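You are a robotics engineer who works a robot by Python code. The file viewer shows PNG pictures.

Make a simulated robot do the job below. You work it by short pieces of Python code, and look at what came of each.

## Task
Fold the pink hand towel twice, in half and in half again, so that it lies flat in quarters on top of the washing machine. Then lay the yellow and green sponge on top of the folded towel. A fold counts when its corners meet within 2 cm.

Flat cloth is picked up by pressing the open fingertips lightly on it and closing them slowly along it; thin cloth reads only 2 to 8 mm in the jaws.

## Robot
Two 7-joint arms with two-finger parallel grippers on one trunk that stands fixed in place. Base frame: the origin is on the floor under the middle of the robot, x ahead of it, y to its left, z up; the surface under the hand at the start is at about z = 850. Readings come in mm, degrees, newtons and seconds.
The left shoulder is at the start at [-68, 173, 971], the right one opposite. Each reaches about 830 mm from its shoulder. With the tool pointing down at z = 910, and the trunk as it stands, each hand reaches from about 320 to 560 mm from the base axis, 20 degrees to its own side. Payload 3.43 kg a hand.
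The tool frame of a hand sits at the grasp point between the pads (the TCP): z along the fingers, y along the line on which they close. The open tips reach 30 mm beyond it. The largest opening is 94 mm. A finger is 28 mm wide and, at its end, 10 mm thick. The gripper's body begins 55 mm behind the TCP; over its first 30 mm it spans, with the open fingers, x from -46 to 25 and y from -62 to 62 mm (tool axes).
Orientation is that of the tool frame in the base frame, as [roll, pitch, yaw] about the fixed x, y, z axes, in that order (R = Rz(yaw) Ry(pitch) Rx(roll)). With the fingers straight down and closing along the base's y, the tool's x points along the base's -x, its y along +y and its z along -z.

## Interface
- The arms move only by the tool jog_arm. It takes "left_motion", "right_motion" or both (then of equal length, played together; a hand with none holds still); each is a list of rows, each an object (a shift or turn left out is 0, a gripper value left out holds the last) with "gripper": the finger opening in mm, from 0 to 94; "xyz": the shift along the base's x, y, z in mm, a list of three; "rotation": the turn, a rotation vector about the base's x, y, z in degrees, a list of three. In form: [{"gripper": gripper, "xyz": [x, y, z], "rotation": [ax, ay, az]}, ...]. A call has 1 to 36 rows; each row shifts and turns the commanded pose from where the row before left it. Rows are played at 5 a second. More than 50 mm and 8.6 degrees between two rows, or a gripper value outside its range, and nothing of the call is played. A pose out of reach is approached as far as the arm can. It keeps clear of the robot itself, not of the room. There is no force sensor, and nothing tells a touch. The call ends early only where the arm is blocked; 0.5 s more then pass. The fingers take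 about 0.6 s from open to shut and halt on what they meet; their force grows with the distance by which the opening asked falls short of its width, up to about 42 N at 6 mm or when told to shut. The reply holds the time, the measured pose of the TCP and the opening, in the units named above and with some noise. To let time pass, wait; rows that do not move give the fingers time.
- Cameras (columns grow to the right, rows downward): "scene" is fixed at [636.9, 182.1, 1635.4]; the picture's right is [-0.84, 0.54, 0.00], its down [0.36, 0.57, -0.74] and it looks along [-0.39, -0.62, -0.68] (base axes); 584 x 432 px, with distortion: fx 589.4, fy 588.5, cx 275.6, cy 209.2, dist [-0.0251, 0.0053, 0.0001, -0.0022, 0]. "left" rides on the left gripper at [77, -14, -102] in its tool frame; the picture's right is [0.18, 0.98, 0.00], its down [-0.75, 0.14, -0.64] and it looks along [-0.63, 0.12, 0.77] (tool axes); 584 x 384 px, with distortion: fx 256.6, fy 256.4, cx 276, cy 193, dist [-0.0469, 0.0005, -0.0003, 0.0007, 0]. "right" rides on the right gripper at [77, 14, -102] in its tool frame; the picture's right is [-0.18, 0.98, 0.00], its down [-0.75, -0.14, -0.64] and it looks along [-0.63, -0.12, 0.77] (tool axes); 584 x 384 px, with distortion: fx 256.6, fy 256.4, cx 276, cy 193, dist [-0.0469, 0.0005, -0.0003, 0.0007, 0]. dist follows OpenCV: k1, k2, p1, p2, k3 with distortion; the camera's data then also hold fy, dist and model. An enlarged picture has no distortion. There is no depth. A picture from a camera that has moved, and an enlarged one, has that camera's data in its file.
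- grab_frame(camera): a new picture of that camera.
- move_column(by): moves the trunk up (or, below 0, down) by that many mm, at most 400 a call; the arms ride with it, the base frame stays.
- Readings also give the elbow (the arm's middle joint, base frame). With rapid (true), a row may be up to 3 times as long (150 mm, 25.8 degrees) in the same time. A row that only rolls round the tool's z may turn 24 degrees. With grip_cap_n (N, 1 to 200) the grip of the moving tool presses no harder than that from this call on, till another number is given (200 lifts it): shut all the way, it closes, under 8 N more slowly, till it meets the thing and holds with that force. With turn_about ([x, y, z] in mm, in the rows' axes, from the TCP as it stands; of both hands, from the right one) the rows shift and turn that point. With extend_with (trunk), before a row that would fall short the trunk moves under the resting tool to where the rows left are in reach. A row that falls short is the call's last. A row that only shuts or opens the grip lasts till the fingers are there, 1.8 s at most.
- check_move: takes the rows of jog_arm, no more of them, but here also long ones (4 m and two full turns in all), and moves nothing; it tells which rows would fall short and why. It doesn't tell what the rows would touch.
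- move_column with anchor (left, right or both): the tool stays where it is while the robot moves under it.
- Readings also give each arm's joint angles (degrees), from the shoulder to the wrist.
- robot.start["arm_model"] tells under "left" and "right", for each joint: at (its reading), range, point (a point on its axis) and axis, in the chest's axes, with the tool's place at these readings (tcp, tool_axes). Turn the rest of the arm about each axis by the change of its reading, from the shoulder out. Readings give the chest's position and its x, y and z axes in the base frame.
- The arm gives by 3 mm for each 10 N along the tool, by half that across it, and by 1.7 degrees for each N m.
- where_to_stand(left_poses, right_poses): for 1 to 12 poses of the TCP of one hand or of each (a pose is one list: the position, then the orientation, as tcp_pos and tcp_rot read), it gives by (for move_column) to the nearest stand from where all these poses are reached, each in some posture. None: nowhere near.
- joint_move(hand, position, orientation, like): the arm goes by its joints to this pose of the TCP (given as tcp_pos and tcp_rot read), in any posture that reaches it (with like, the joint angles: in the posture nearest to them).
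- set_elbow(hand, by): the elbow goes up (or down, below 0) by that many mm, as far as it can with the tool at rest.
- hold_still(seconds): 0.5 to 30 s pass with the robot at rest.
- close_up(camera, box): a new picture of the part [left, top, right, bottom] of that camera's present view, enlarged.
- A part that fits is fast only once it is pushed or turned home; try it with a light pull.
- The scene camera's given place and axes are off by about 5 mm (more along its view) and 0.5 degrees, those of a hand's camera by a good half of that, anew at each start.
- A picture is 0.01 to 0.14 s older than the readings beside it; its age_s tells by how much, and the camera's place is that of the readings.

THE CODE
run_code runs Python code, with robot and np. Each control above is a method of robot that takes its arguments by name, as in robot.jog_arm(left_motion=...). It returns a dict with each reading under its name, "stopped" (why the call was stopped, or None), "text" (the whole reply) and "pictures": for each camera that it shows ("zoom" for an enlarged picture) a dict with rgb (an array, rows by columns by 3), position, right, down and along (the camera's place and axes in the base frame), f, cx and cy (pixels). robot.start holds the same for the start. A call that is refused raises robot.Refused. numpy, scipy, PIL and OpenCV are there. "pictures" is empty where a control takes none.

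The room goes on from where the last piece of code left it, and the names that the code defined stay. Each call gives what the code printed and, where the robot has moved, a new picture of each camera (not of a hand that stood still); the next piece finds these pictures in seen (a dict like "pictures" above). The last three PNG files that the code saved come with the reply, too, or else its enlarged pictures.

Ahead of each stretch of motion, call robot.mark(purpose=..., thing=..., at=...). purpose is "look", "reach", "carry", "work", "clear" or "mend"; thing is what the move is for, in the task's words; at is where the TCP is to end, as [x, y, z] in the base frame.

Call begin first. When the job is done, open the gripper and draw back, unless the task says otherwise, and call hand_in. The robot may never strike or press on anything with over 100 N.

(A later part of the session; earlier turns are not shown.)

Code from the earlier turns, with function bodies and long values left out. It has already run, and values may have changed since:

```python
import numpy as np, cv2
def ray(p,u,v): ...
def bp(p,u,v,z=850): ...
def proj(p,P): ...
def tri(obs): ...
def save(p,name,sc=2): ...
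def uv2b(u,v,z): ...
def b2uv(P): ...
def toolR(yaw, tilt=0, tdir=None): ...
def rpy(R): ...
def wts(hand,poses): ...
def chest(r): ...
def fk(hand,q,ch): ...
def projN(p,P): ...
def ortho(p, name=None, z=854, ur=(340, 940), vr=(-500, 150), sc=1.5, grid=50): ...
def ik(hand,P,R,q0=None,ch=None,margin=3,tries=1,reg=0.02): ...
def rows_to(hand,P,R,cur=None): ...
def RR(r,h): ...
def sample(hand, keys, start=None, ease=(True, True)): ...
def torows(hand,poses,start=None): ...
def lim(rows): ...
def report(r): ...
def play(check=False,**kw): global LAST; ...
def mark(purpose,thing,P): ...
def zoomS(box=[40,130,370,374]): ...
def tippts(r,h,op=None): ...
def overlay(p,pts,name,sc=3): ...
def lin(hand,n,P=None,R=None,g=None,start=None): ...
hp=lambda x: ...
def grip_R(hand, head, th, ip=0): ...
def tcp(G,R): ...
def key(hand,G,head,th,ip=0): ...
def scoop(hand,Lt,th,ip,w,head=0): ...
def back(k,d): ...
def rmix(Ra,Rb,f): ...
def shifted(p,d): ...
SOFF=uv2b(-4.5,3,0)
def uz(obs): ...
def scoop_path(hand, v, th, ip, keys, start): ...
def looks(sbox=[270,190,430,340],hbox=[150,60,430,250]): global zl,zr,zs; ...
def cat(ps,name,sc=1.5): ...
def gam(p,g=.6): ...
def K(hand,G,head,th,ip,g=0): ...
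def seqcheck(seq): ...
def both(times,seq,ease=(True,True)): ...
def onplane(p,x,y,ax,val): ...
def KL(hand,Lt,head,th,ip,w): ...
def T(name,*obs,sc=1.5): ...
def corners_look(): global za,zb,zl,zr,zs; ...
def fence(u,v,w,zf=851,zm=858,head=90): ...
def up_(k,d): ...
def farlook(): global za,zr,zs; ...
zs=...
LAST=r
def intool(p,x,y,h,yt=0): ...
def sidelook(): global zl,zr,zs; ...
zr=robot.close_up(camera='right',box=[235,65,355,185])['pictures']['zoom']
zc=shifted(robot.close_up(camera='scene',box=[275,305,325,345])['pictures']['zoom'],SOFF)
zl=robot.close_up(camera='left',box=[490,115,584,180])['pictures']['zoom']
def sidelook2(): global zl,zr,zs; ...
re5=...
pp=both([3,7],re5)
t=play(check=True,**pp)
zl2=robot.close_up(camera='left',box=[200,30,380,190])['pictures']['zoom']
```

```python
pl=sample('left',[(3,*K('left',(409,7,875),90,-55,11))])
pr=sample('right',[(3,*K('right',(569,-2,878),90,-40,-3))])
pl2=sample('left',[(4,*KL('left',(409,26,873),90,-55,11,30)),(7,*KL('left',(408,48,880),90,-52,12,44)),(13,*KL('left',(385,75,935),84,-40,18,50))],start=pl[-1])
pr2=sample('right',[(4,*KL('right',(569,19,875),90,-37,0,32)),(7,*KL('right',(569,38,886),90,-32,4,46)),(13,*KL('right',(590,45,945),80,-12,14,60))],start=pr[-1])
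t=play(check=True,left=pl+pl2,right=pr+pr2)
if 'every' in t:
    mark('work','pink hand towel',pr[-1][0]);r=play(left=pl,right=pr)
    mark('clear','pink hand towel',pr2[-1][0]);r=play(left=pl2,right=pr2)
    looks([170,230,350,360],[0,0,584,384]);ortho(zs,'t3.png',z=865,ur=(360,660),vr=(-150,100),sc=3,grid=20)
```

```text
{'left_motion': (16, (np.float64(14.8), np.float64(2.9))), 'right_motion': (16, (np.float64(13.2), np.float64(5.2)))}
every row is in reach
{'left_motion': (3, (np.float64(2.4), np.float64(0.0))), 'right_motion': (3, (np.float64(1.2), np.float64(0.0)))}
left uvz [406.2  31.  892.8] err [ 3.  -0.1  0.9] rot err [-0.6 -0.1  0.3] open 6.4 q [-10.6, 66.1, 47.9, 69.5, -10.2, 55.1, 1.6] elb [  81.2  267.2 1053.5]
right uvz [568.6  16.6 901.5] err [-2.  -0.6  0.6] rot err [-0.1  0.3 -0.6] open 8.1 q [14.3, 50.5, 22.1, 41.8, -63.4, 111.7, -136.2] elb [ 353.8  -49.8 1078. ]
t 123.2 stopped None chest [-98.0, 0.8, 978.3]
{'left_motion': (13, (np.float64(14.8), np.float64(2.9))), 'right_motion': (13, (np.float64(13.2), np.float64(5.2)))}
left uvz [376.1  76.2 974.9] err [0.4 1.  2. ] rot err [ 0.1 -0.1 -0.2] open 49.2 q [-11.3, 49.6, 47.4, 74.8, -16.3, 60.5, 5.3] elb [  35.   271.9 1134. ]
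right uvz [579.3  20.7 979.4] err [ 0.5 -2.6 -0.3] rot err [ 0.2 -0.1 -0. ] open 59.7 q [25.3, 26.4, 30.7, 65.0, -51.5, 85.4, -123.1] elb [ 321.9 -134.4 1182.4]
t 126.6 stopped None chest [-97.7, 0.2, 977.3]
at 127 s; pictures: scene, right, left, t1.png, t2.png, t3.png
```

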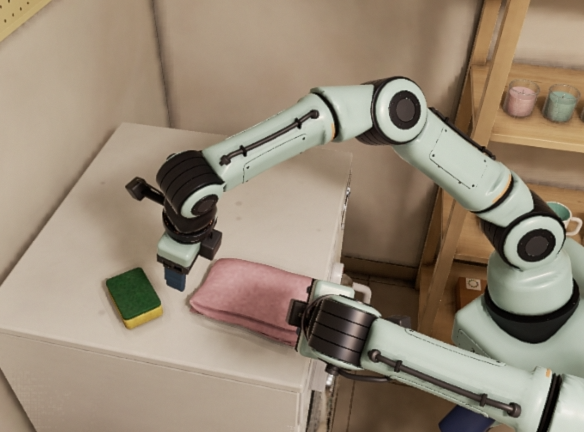

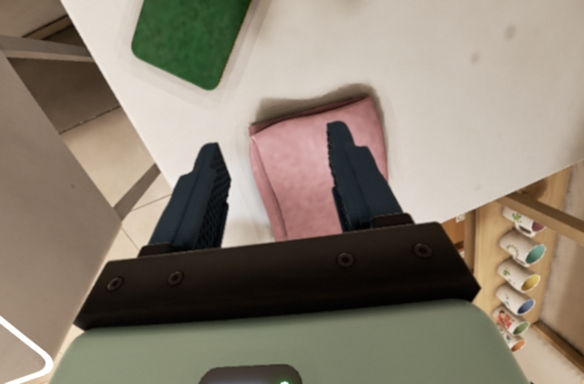

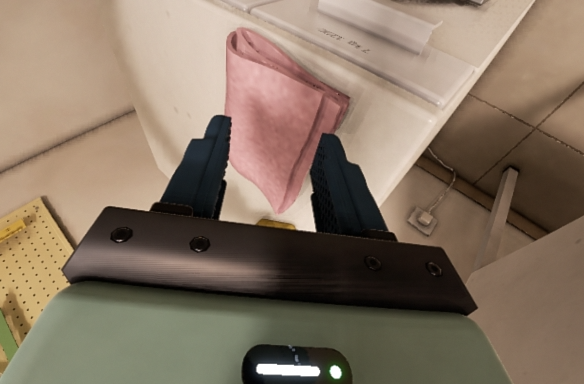

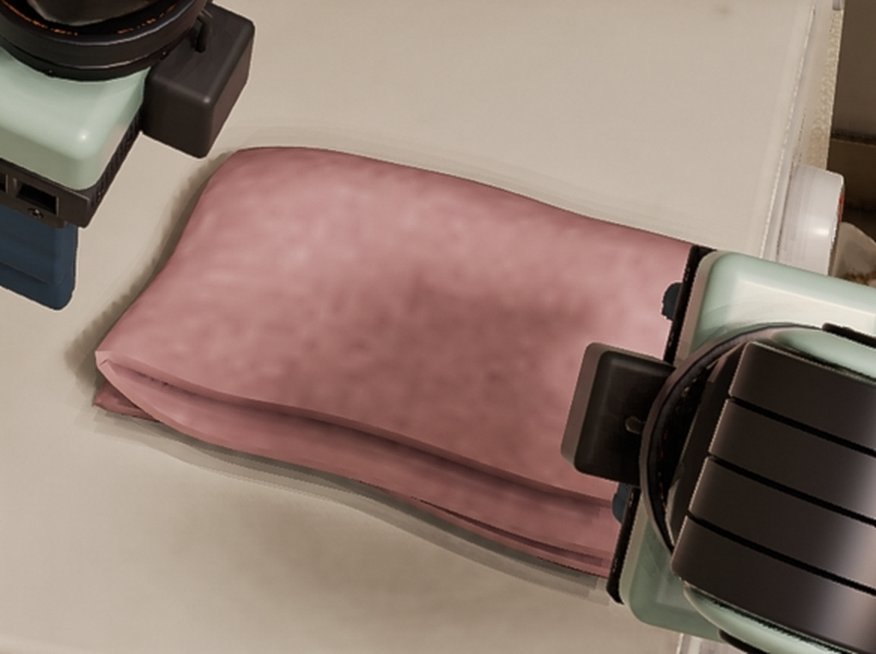

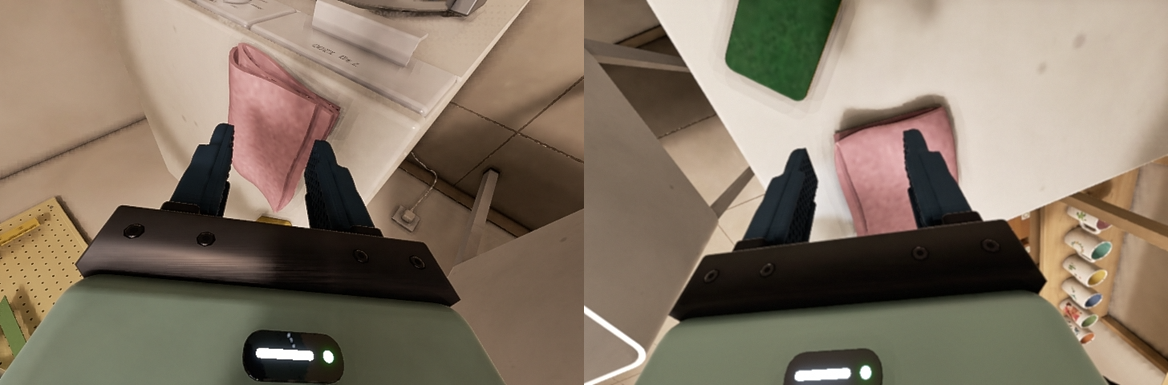

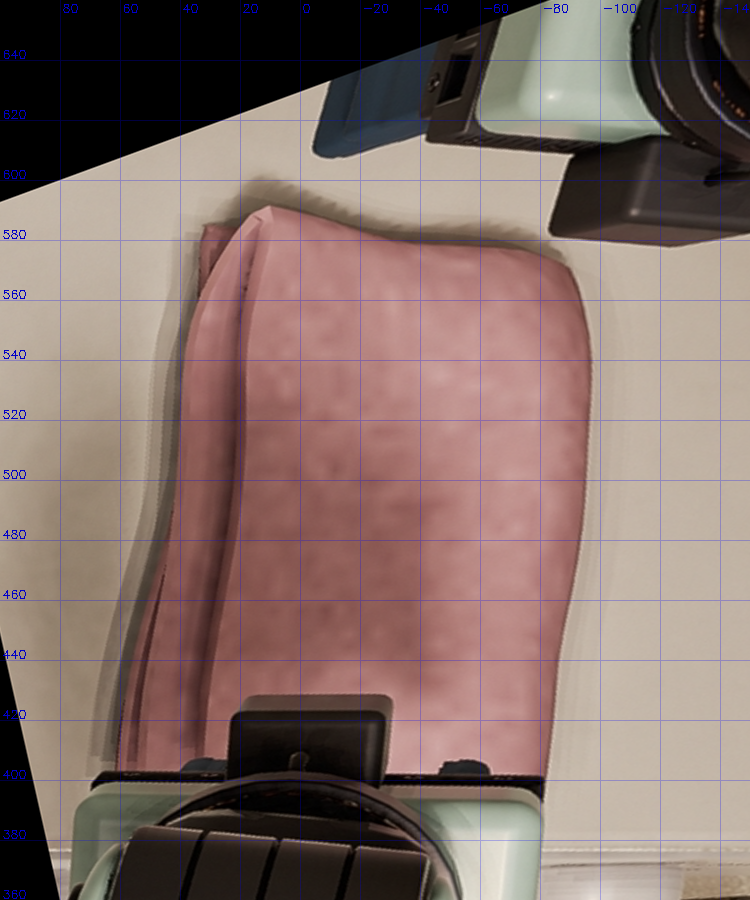

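```python
zl=robot.close_up(camera='left',box=[290,65,370,135])['pictures']['zoom'];save(gam(zl,.8),'t1.png',2)
zl2=robot.close_up(camera='left',box=[210,15,370,225])['pictures']['zoom'];save(gam(zl2,.8),'t2.png',2.5)
zr=robot.close_up(camera='right',box=[235,80,405,200])['pictures']['zoom'];save(gam(zr,.8),'t3.png',2)
LC=zl;LC2=zl2;RC=zr
```

```text
at 127 s; pictures: t1.png, t2.png, t3.png
```

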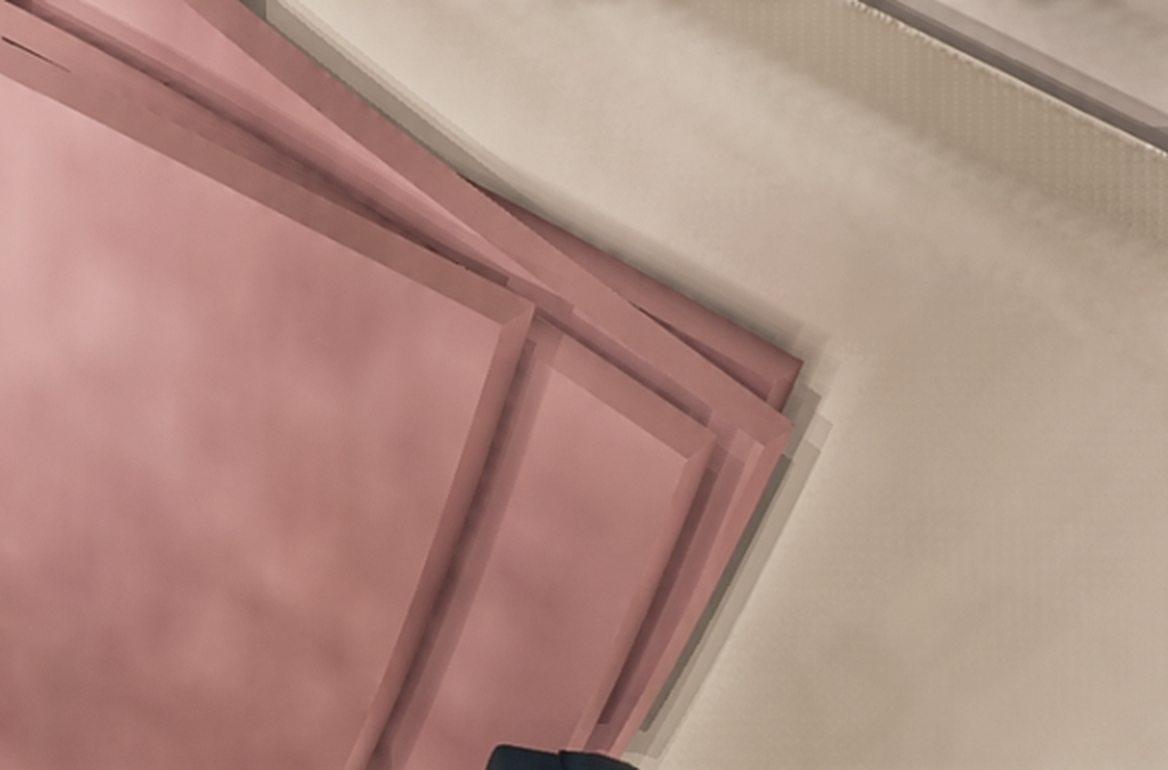

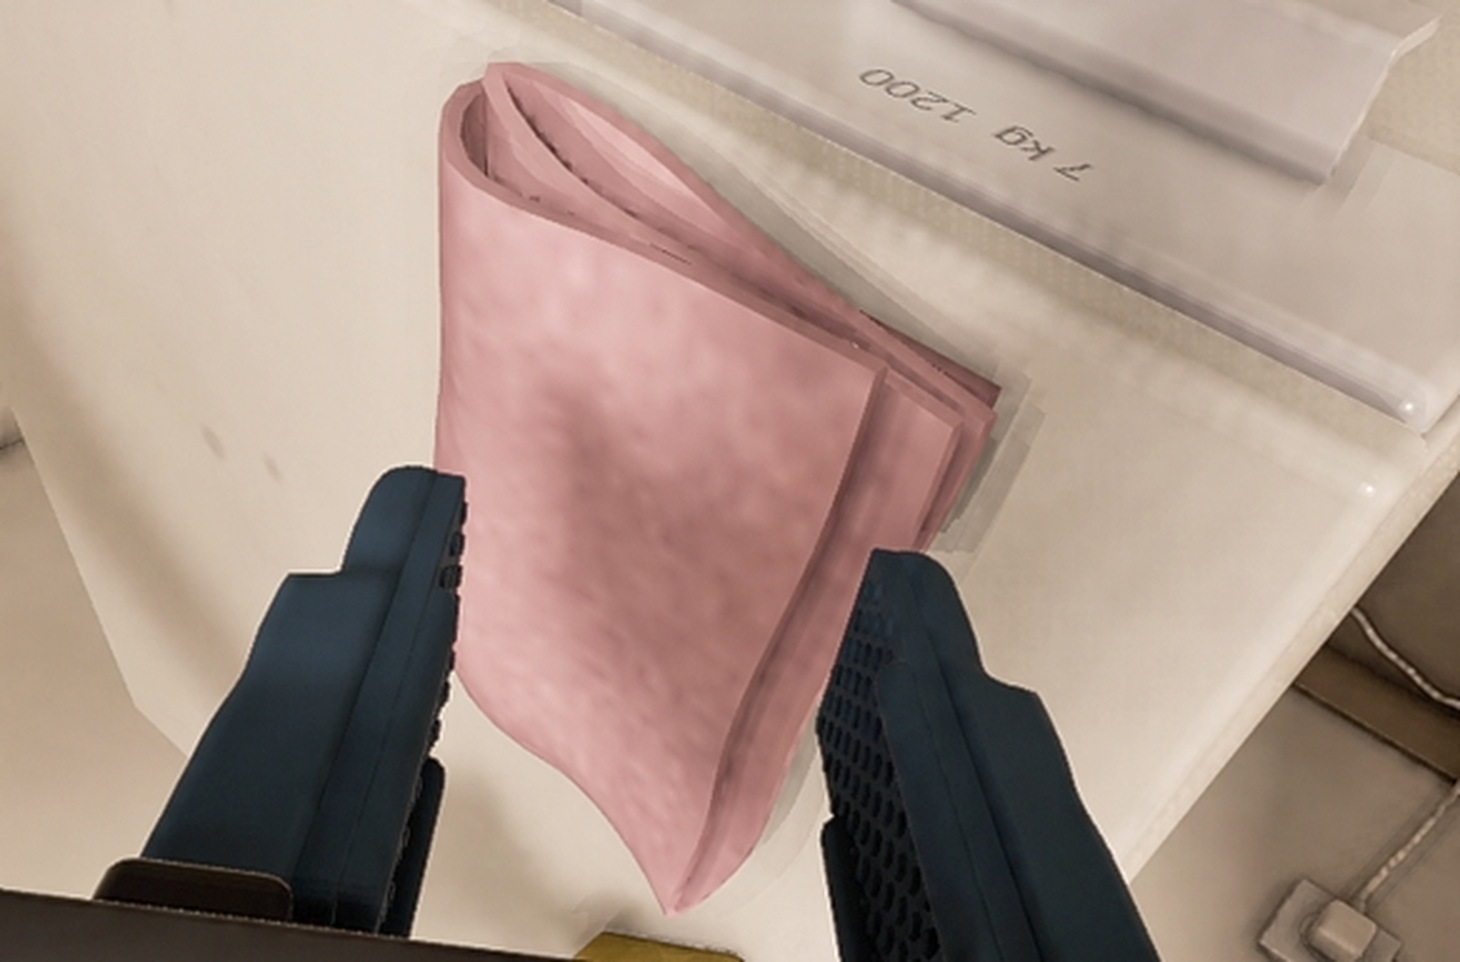

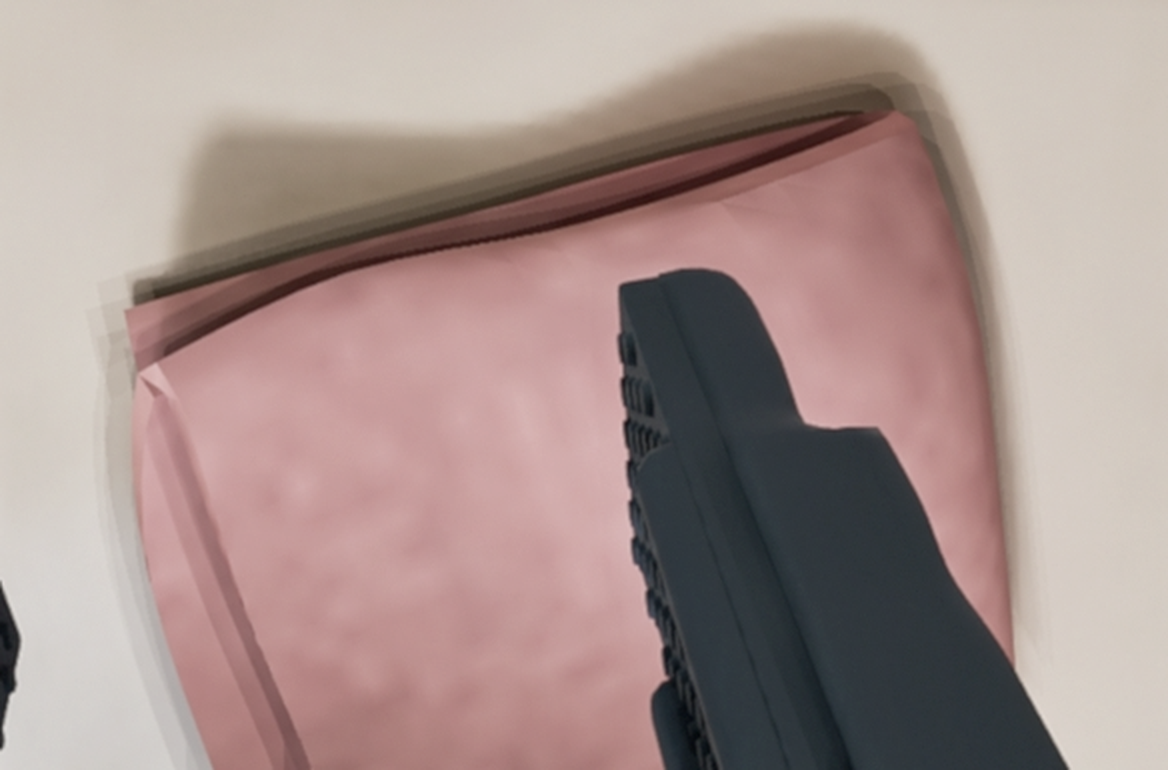

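```python
cs={}
for nm,x,y,zz in(('A',775,383,854.5),('D',760,447,860),('C',684,459,865.5),('B',501,324,871)):
    cs[nm]=onplane(LC,x/2,y/2,2,zz);print(nm,cs[nm])
import itertools
def pairs(cs): print({a+b:(round(np.linalg.norm((cs[a]-cs[b])[:2]),1),round(np.linalg.norm(cs[a]-cs[b]),1)) for a,b in itertools.combinations(cs,2)})
pairs(cs)
T('far top',(zs,100,355),(RC,142*.75,372*.75));T('far low',(zs,93,403),(RC,127*.75,311*.75))
```

```text
A [391.9  49.  854.5]
D [393.6  51.8 860. ]
C [394.   48.5 865.5]
B [388.1  33.3 871. ]
{'AD': (np.float64(3.3), np.float64(6.4)), 'AC': (np.float64(2.1), np.float64(11.2)), 'AB': (np.float64(16.1), np.float64(23.1)), 'DC': (np.float64(3.3), np.float64(6.4)), 'DB': (np.float64(19.3), np.float64(22.2)), 'CB': (np.float64(16.4), np.float64(17.3))}
far top [584.4  24.9 881.6] [1.4 1.4]
far low [588.6  24.6 855.1] [0.3 0.3]
at 127 s; pictures: none, as the robot has not moved
```

```python
# sponge from the first pictures
zsp=shifted(robot.close_up(camera='scene',box=[95,255,175,340])['pictures']['zoom'],SOFF)
RS=robot.close_up(camera='right',box=[110,0,290,110])['pictures']['zoom']
cat([zsp,gam(RS,.7)],'t1.png')
cat([ortho(zsp,z=880,ur=(610,770),vr=(-70,100),sc=4,grid=20),ortho(RS,z=880,ur=(610,770),vr=(-70,100),sc=4,grid=20)],'t2.png')
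def lfence(u,v,w,zf,zm,head=79,ip=0):
    return list(KL('left',(u,v,zf),head,-np.degrees(np.arcsin((zm-zf)/w)),ip,w))
k0=lfence(409,58.5,54,853,865.5)
pl=sample('left',[(8,*up_(k0,20)),(12,*k0)])
play(check=True,left=pl+[lfence(409,58.5,31,853,865.5)])
```

```text
{'left_motion': (13, (np.float64(17.3), np.float64(10.4)))}
every row is in reach
at 127 s; pictures: scene, t1.png, t2.png
```

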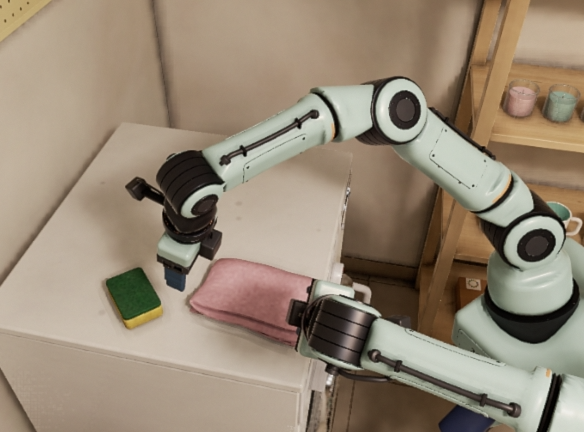

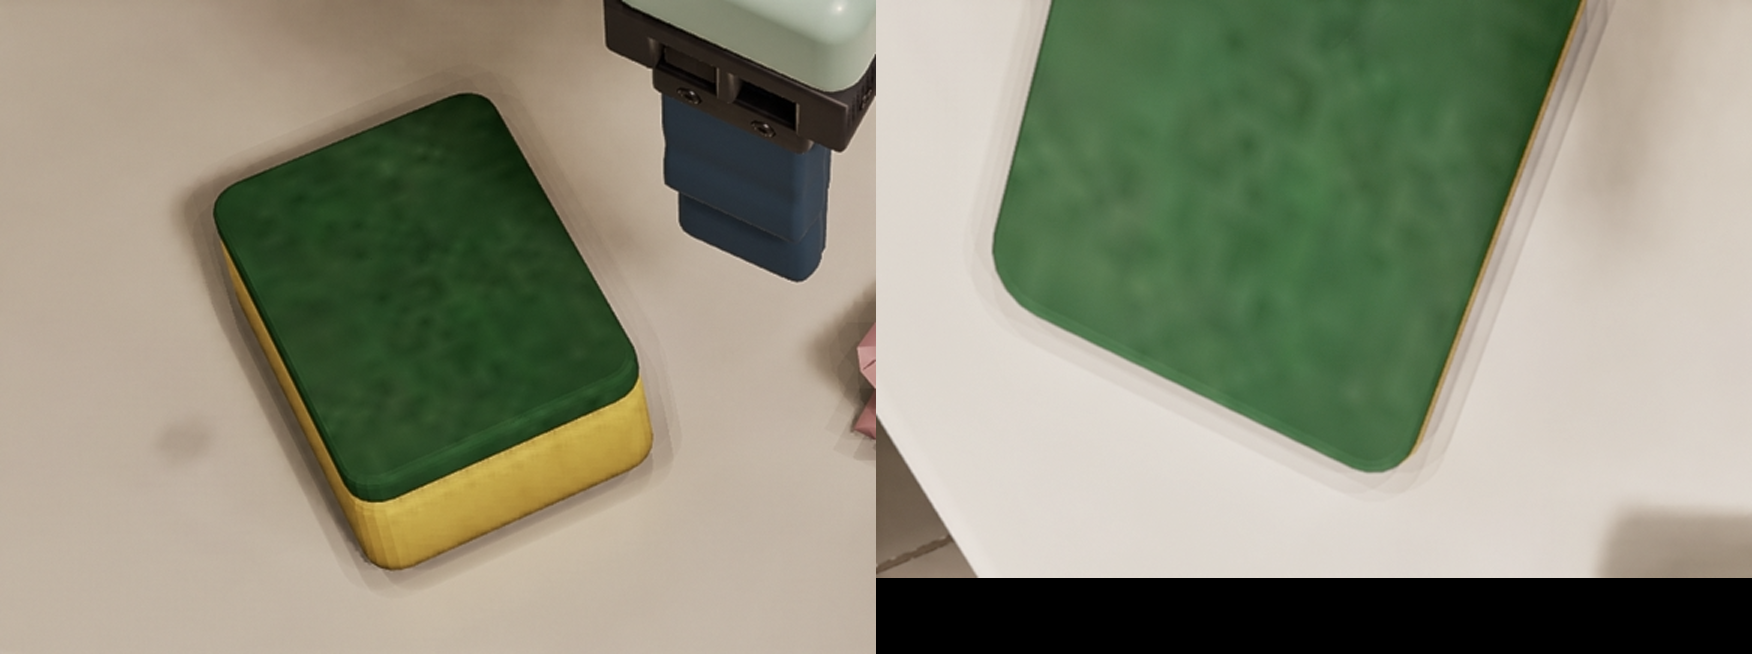

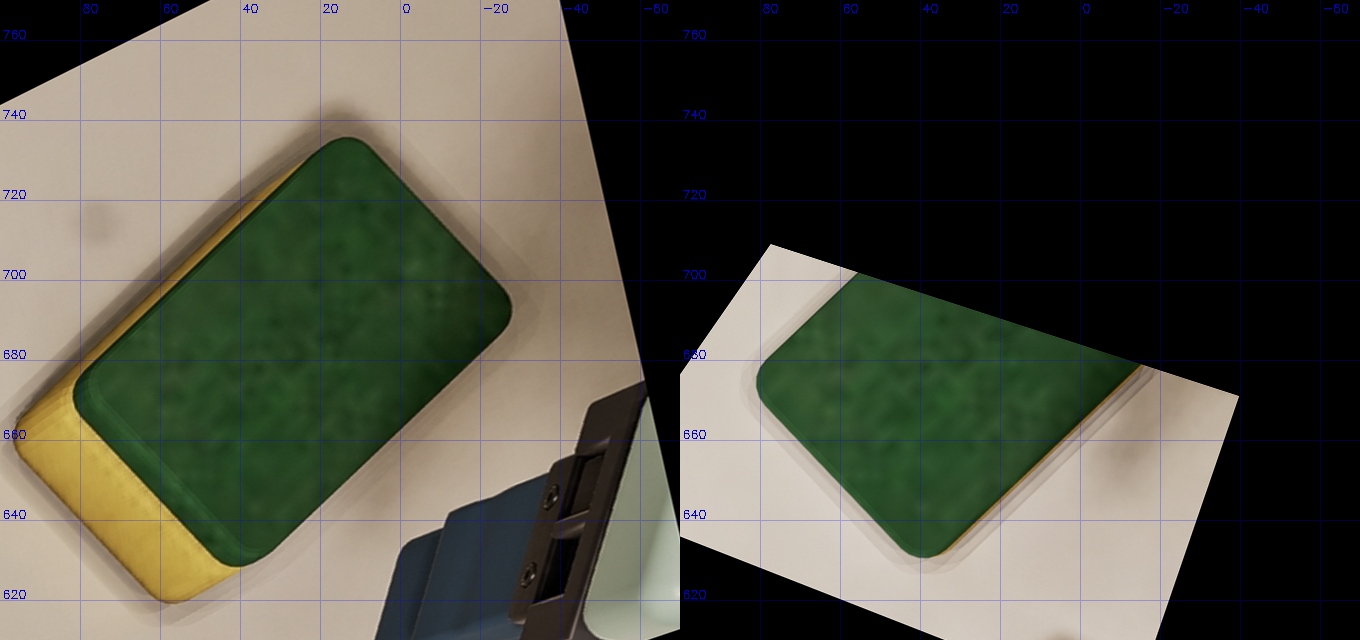

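```python
t=play(check=True,left=pl)
if 'every' in t:
    mark('mend','pink hand towel',pl[-1][0]);r=play(left=pl)
    zl=robot.close_up(camera='left',box=[150,40,430,250])['pictures']['zoom'];save(gam(zl,.8),'t1.png',2)
    zs=shifted(robot.close_up(camera='scene',box=[170,230,350,370])['pictures']['zoom'],SOFF);save(zs,'t2.png',1.5)
```

```text
{'left_motion': (12, (np.float64(13.8), np.float64(6.2)))}
every row is in reach
{'left_motion': (12, (np.float64(13.8), np.float64(6.2)))}
left uvz [404.5  37.5 891.3] err [-0.8 -2.1  2.9] rot err [-0.  -0.1 -0.4] open 53.4 q [-37.1, 66.9, 30.7, 47.1, -34.4, 83.6, 4.6] elb [ 119.4  146.9 1091.7]
right uvz [579.   20.7 979.6] err [ 0.2 -2.6 -0.1] rot err [0.1 0.  0. ] open 59.7 q [25.3, 26.4, 30.7, 65.0, -51.6, 85.4, -123.1] elb [ 321.9 -134.4 1182.4]
t 129.4 stopped None chest [-98.0, 0.3, 977.3]
at 129 s; pictures: scene, left, t1.png, t2.png
```

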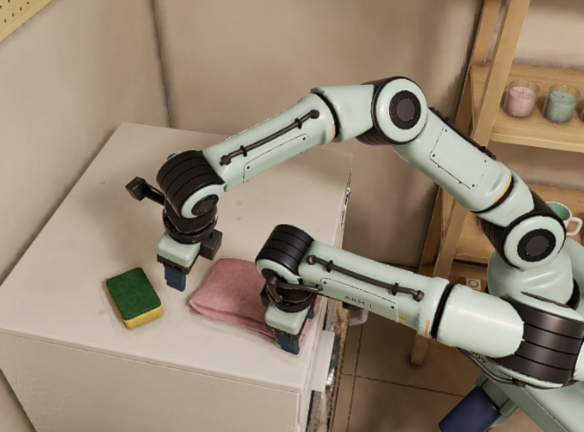

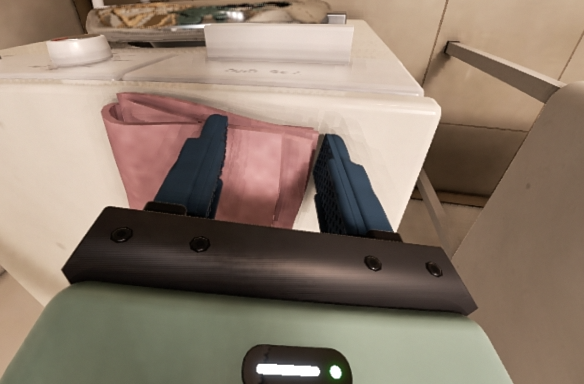

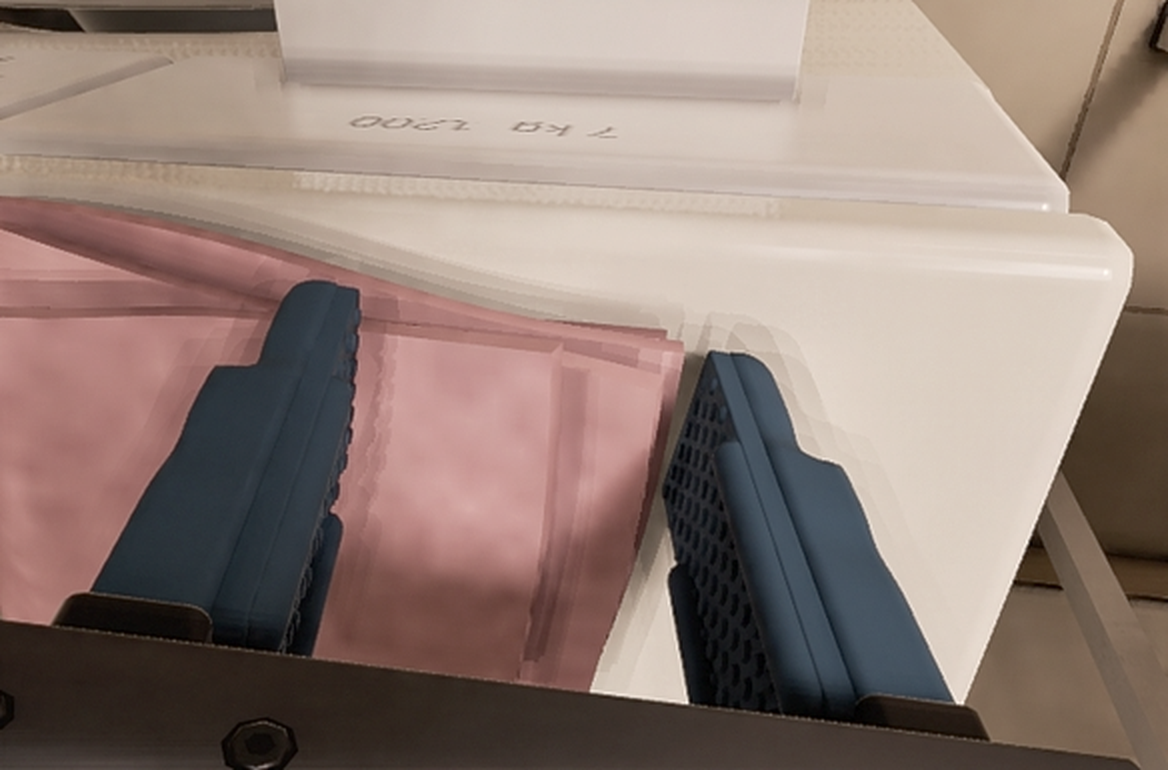

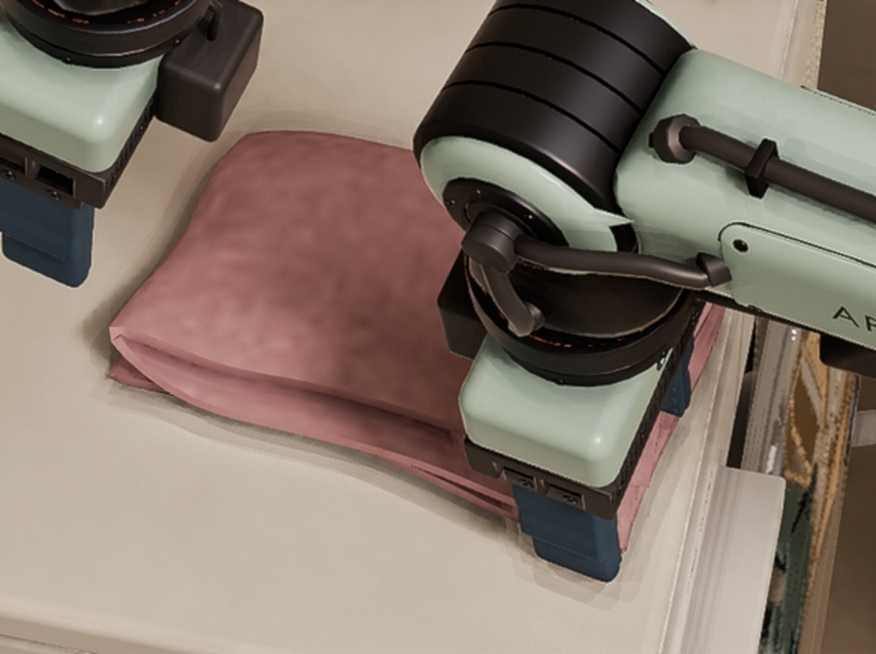

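```python
pl=[lfence(409,59,w,853.3,865.8) for w in(50,46,42,38,34)];pl+=[pl[-1]]
mark('mend','pink hand towel',pl[-1][0]);r=play(left=pl)
zl=robot.close_up(camera='left',box=[110,50,390,250])['pictures']['zoom'];save(gam(zl,.8),'t1.png',2.5)
zs=shifted(robot.close_up(camera='scene',box=[170,230,350,370])['pictures']['zoom'],SOFF);save(zs,'t2.png',1.5)
```

```text
{'left_motion': (6, (np.float64(3.3), np.float64(2.4)))}
left uvz [408.2  52.4 888.9] err [ 0.1 -1.9  1.5] rot err [ 0.  -0.4 -0.4] open 31.9 q [-33.7, 69.6, 33.5, 41.0, -30.1, 87.0, -0.6] elb [ 125.   160.7 1073.6]
right uvz [579.3  20.8 979.4] err [ 0.5 -2.5 -0.3] rot err [0.1 0.  0. ] open 59.7 q [25.3, 26.4, 30.7, 65.0, -51.5, 85.4, -123.1] elb [ 321.9 -134.4 1182.4]
t 130.7 stopped None chest [-97.8, 0.2, 977.3]
at 131 s; pictures: scene, left, t1.png, t2.png
```

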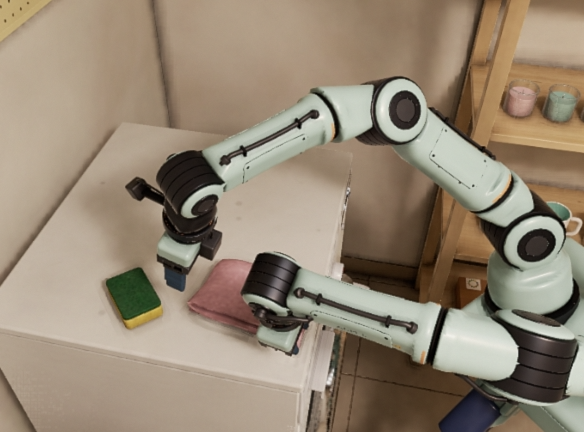

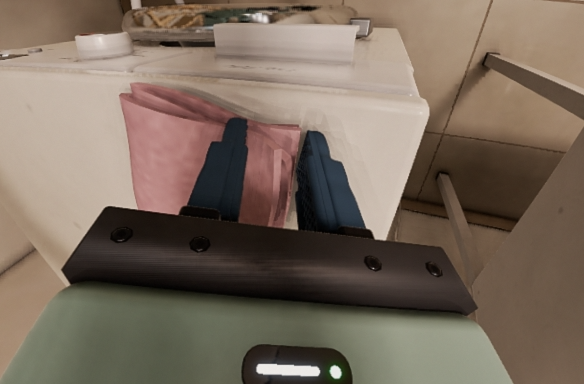

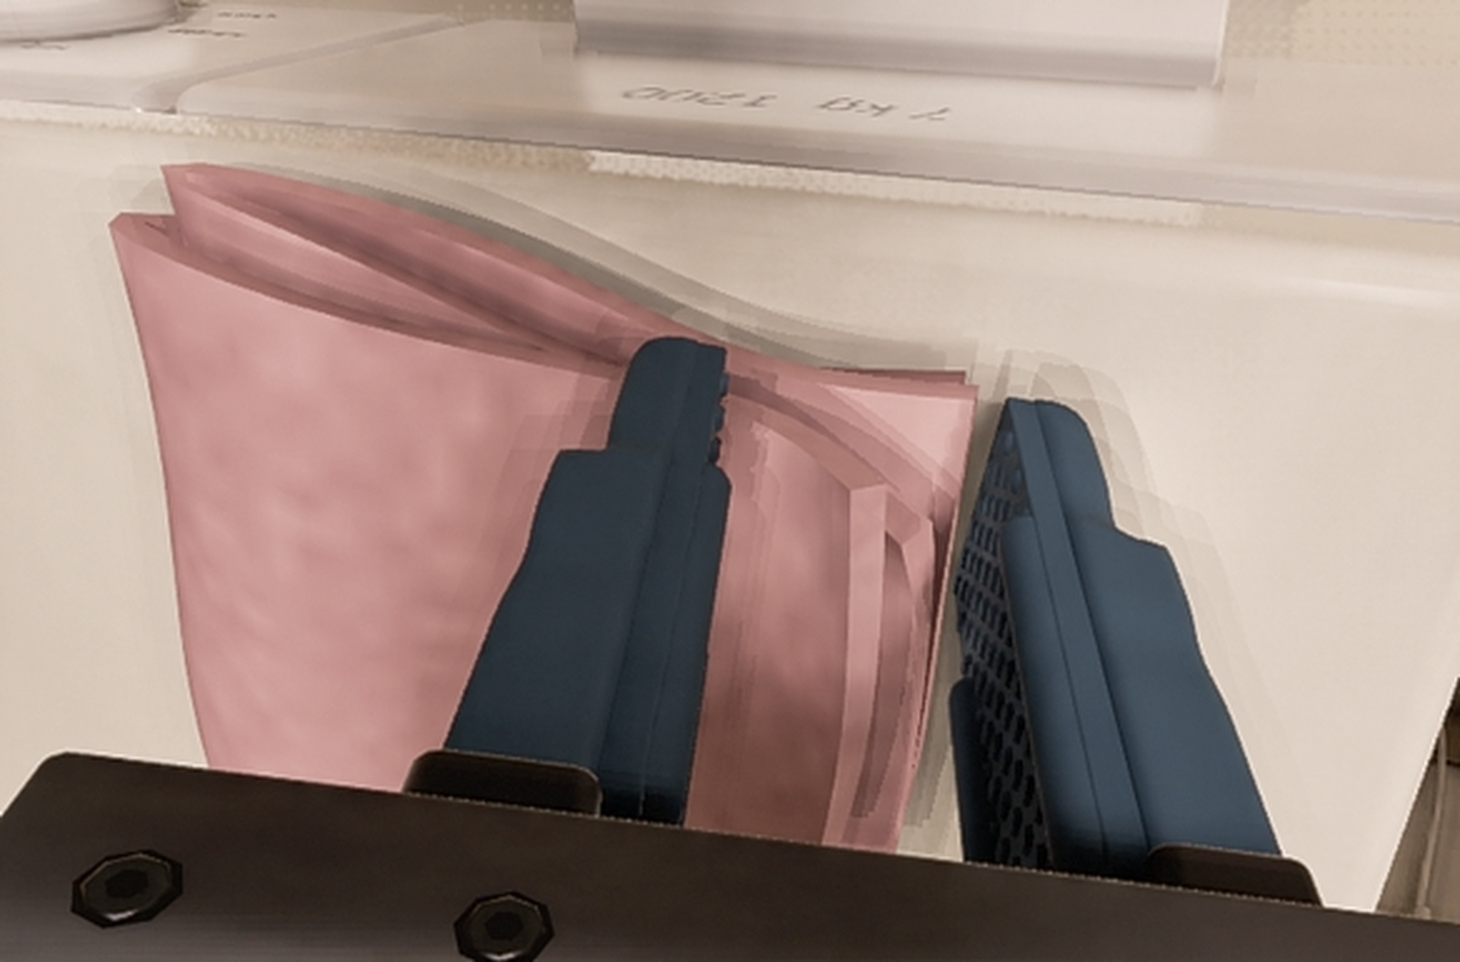

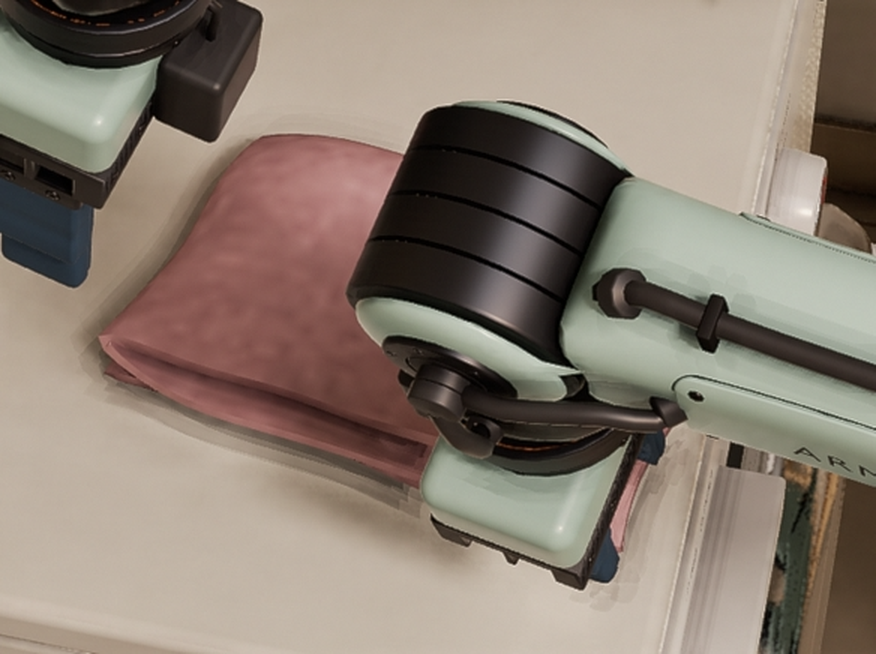

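```python
k=lfence(409,61,34,853.3,865.8)
pl=sample('left',[(4,*up_(k,24)),(14,*K('left',(335,95,950),70,-18,26,60))])
t=play(check=True,left=pl)
def cornerlook(lbox=None):
    global zs,zc,zl,zr
    zs=shifted(robot.close_up(camera='scene',box=[170,230,350,370])['pictures']['zoom'],SOFF)
    zc=shifted(robot.close_up(camera='scene',box=[275,305,335,360])['pictures']['zoom'],SOFF)
    LF=robot.grab_frame(camera='left')['pictures']['left'];x,y=proj(LF,uv2b(395,48,862));print(x,y)
    zl=robot.close_up(camera='left',box=lbox or [int(max(x-55,0)),int(max(y-45,0)),int(min(x+45,584)),int(min(y+45,384))])['pictures']['zoom']
    save(zs,'t1.png',1.5);cat([gam(zc,.8),gam(zl,.8)],'t2.png');ortho(zs,'t3.png',z=865,ur=(360,660),vr=(-150,100),sc=3,grid=20)
if 'every' in t:
    mark('clear','pink hand towel',pl[-1][0]);r=play(left=pl);cornerlook()
```

```text
{'left_motion': (14, (np.float64(16.5), np.float64(3.7)))}
every row is in reach
{'left_motion': (14, (np.float64(16.5), np.float64(3.7)))}
left uvz [324.  106.5 975.2] err [-1.5 -0.8 -0.4] rot err [ 0.2 -0.4 -0.1] open 59.7 q [-7.8, 35.1, 46.2, 92.3, -25.7, 52.9, -4.4] elb [ -27.4  271.  1190. ]
right uvz [579.3  20.9 979.4] err [ 0.5 -2.5 -0.3] rot err [0.1 0.  0. ] open 59.7 q [25.2, 26.4, 30.7, 64.9, -51.6, 85.5, -123.1] elb [ 319.3 -133.4 1179.5]
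t 134.2 stopped None chest [-97.8, 0.2, 976.9]
276.82841184246394 115.29484514520463
at 134 s; pictures: scene, left, t1.png, t2.png, t3.png
```

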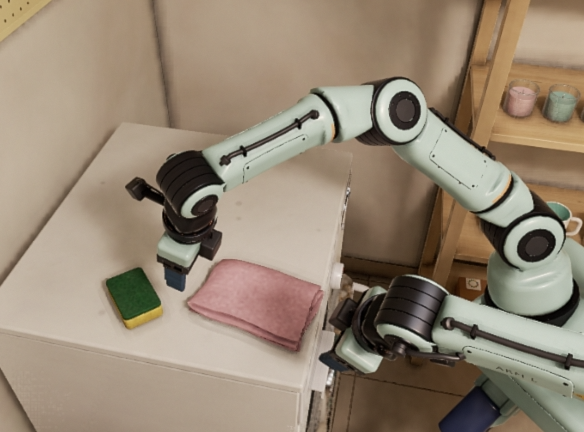

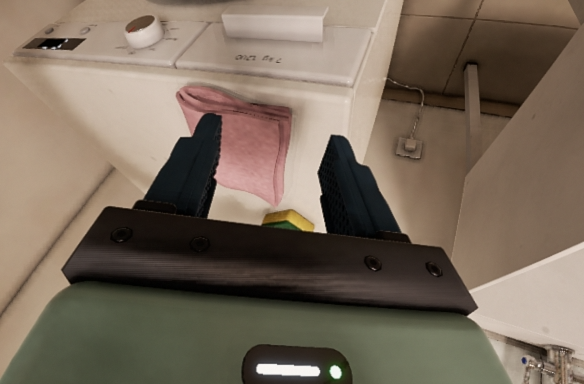

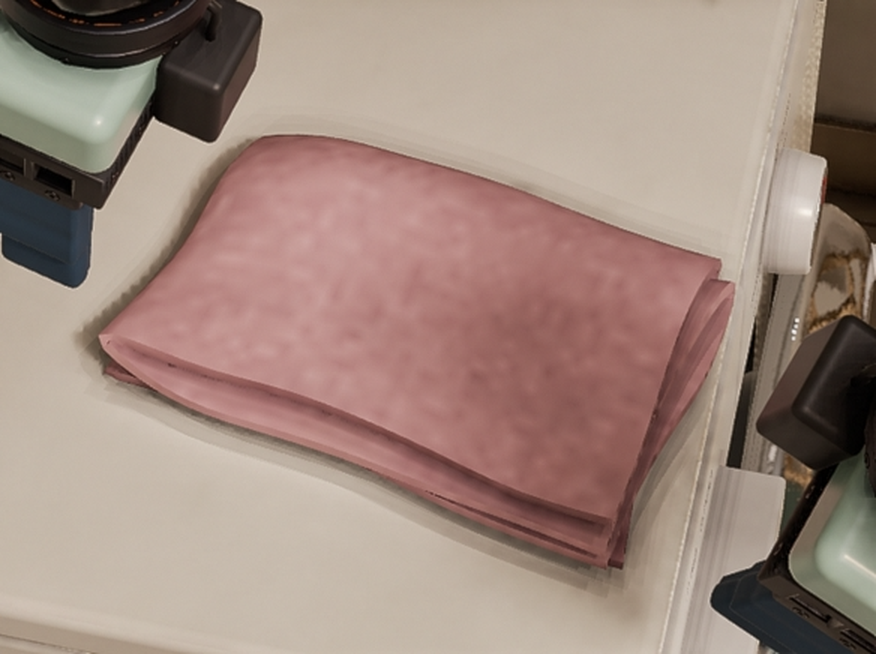

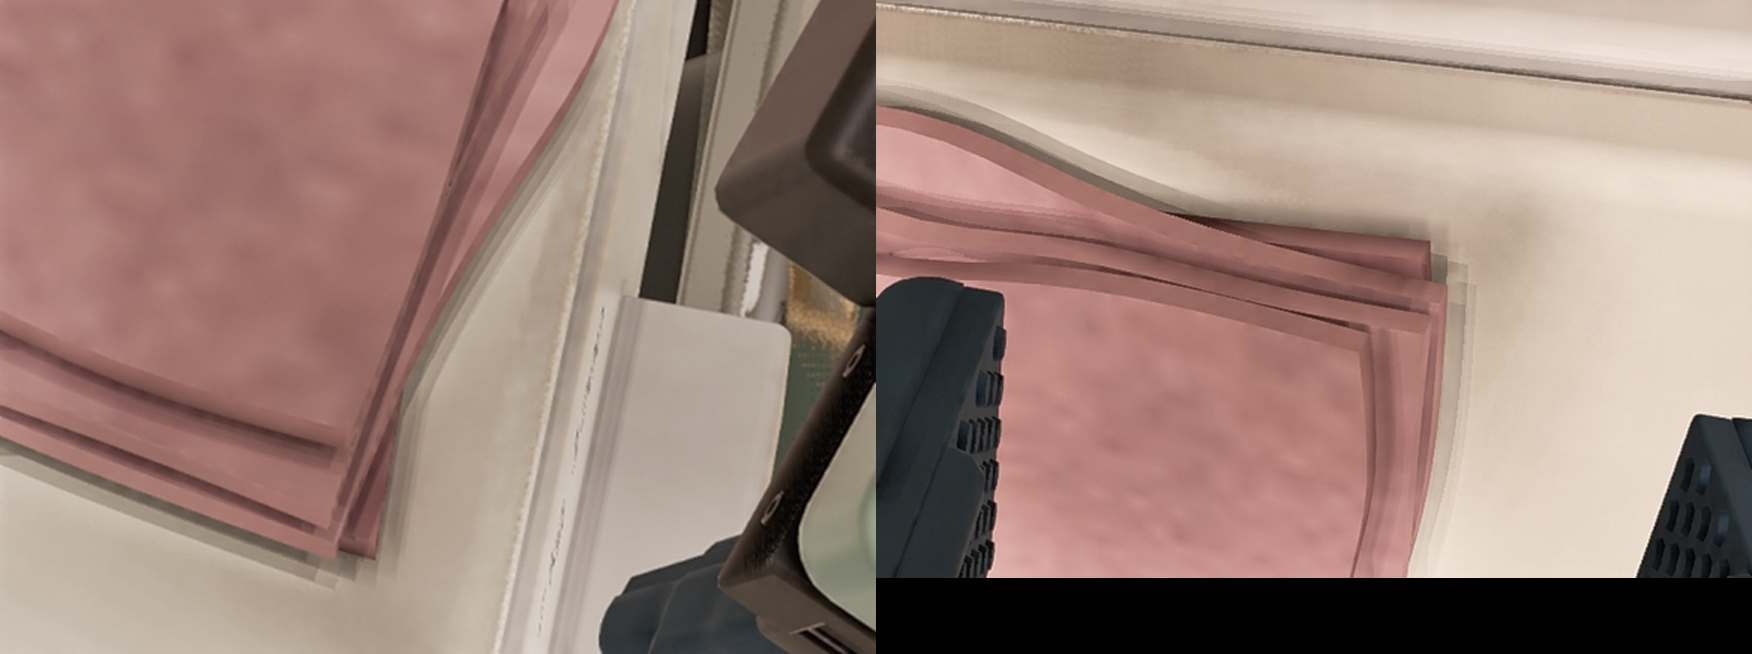

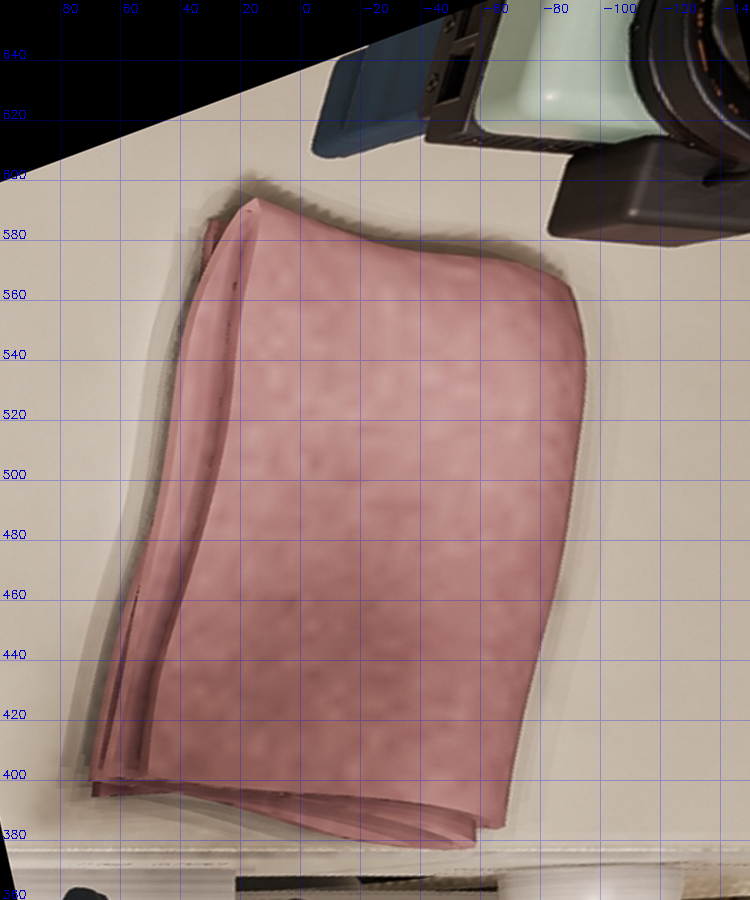

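```python
cs={}
for nm,x,y,zz in(('A',1426,256,854.5),('D',1441,302,860),('C',1425,333,865.5),('B',1360,352,871)):
    cs[nm]=onplane(zl,(x-876)/1.5,y/1.5,2,zz);print(nm,cs[nm])
pairs(cs)
cs2={}
for nm,x,y,zz in(('A',377,542,854.5),('D',337,542,860),('C',332,512,865.5),('B',346,432,871)):
    cs2[nm]=onplane(zc,x/1.5,y/1.5,2,zz);print(nm,cs2[nm])
pairs(cs2)
zr=robot.close_up(camera='right',box=[235,80,405,250])['pictures']['zoom']
zl2=robot.close_up(camera='left',box=[165,75,305,215])['pictures']['zoom']
def sweep(p,q,pts,zs_=np.arange(850,910,1.)):
    out=[]
    for u,v in pts:
        sc=[]
        for zz in zs_:
            a,b=[cv2.cvtColor(ortho(c,z=zz,ur=(u-16,u+16),vr=(v-16,v+16),sc=2,grid=0),cv2.COLOR_RGB2GRAY).astype('float32') for c in(p,q)]
            a,b=[(cv2.GaussianBlur(x,(0,0),1.5)-cv2.GaussianBlur(x,(0,0),6))[6:-6,6:-6] for x in(a,b)]
            sc.append(np.corrcoef(a.ravel(),b.ravel())[0,1])
        i=int(np.nanargmax(sc));out.append((u,v,zs_[i],round(sc[i],2)))
    return out
print(sweep(zs,zr,[(u,v) for u in(560,530,500,470) for v in(5,-20,-45)]))
cat([gam(zr,.8),gam(zl2,.8)],'t1.png',2)
```

```text
A [392.1  58.1 854.5]
D [395.6  62.3 860. ]
C [397.1  61.5 865.5]
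B [397.8  52.6 871. ]
{'AD': (np.float64(5.5), np.float64(7.8)), 'AC': (np.float64(6.1), np.float64(12.6)), 'AB': (np.float64(7.9), np.float64(18.3)), 'DC': (np.float64(1.6), np.float64(5.7)), 'DB': (np.float64(9.9), np.float64(14.8)), 'CB': (np.float64(8.9), np.float64(10.5))}
A [395.5  60.2 854.5]
D [400.  65. 860.]
C [400.9  64.3 865.5]
B [400.9  55.6 871. ]
{'AD': (np.float64(6.6), np.float64(8.6)), 'AC': (np.float64(6.9), np.float64(13.0)), 'AB': (np.float64(7.1), np.float64(18.0)), 'DC': (np.float64(1.1), np.float64(5.6)), 'DB': (np.float64(9.5), np.float64(14.5)), 'CB': (np.float64(8.7), np.float64(10.3))}
[(560, 5, np.float64(874.0), np.float64(0.89)), (560, -20, np.float64(874.0), np.float64(0.61)), (560, -45, np.float64(867.0), np.float64(0.47)), (530, 5, np.float64(874.0), np.float64(0.92)), (530, -20, np.float64(906.0), np.float64(0.27)), (530, -45, np.float64(885.0), np.float64(0.23)), (500, 5, np.float64(874.0), np.float64(0.94)), (500, -20, np.float64(852.0), np.float64(0.18)), (500, -45, np.float64(855.0), np.float64(0.17)), (470, 5, np.float64(873.0), np.float64(0.42)), (470, -20, np.float64(901.0), np.float64(0.32)), (470, -45, np.float64(879.0), np.float64(0.25))]
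at 134 s; pictures: none, as the robot has not moved
```

```python
Rp=grip_R('right',60,0,0)
p=sample('right',[(8,uv2b(472,0,925),Rp,5),(12,uv2b(466,0,896.5),Rp,0),(13,uv2b(466,0,896.5),Rp,0),(21,uv2b(492,-42,896.5),Rp,0),(22,uv2b(492,-42,896.5),Rp,0)])
t=play(check=True,right=p)
if 'every' in t:
    mark('work','pink hand towel',p[-1][0]);r=play(right=p)
    zs=shifted(robot.close_up(camera='scene',box=[150,200,350,360])['pictures']['zoom'],SOFF)
    zl=robot.close_up(camera='left',box=[140,80,320,215])['pictures']['zoom']
    cat([zs,gam(zl,.8)],'t1.png');ortho(zs,'t3.png',z=865,ur=(360,660),vr=(-170,100),sc=3,grid=20)
```

```text
{'right_motion': (22, (np.float64(21.6), np.float64(5.2)))}
every row is in reach
{'right_motion': (22, (np.float64(21.6), np.float64(5.2)))}
left uvz [323.8 106.3 975.4] err [-1.7 -1.  -0.2] rot err [ 0.2 -0.4 -0.1] open 59.7 q [-7.8, 35.1, 46.2, 92.3, -25.7, 52.9, -4.4] elb [ -27.4  271.  1190. ]
right uvz [490.4 -43.6 896.8] err [-1.6 -1.6  0.3] rot err [0.3 0.1 0.2] open 0.0 q [44.0, 10.3, 28.0, 99.4, -24.4, 58.5, -113.2] elb [ 267.6 -193.1 1230.1]
t 138.8 stopped None chest [-97.9, 0.4, 976.9]
at 139 s; pictures: scene, right, t1.png, t3.png
```

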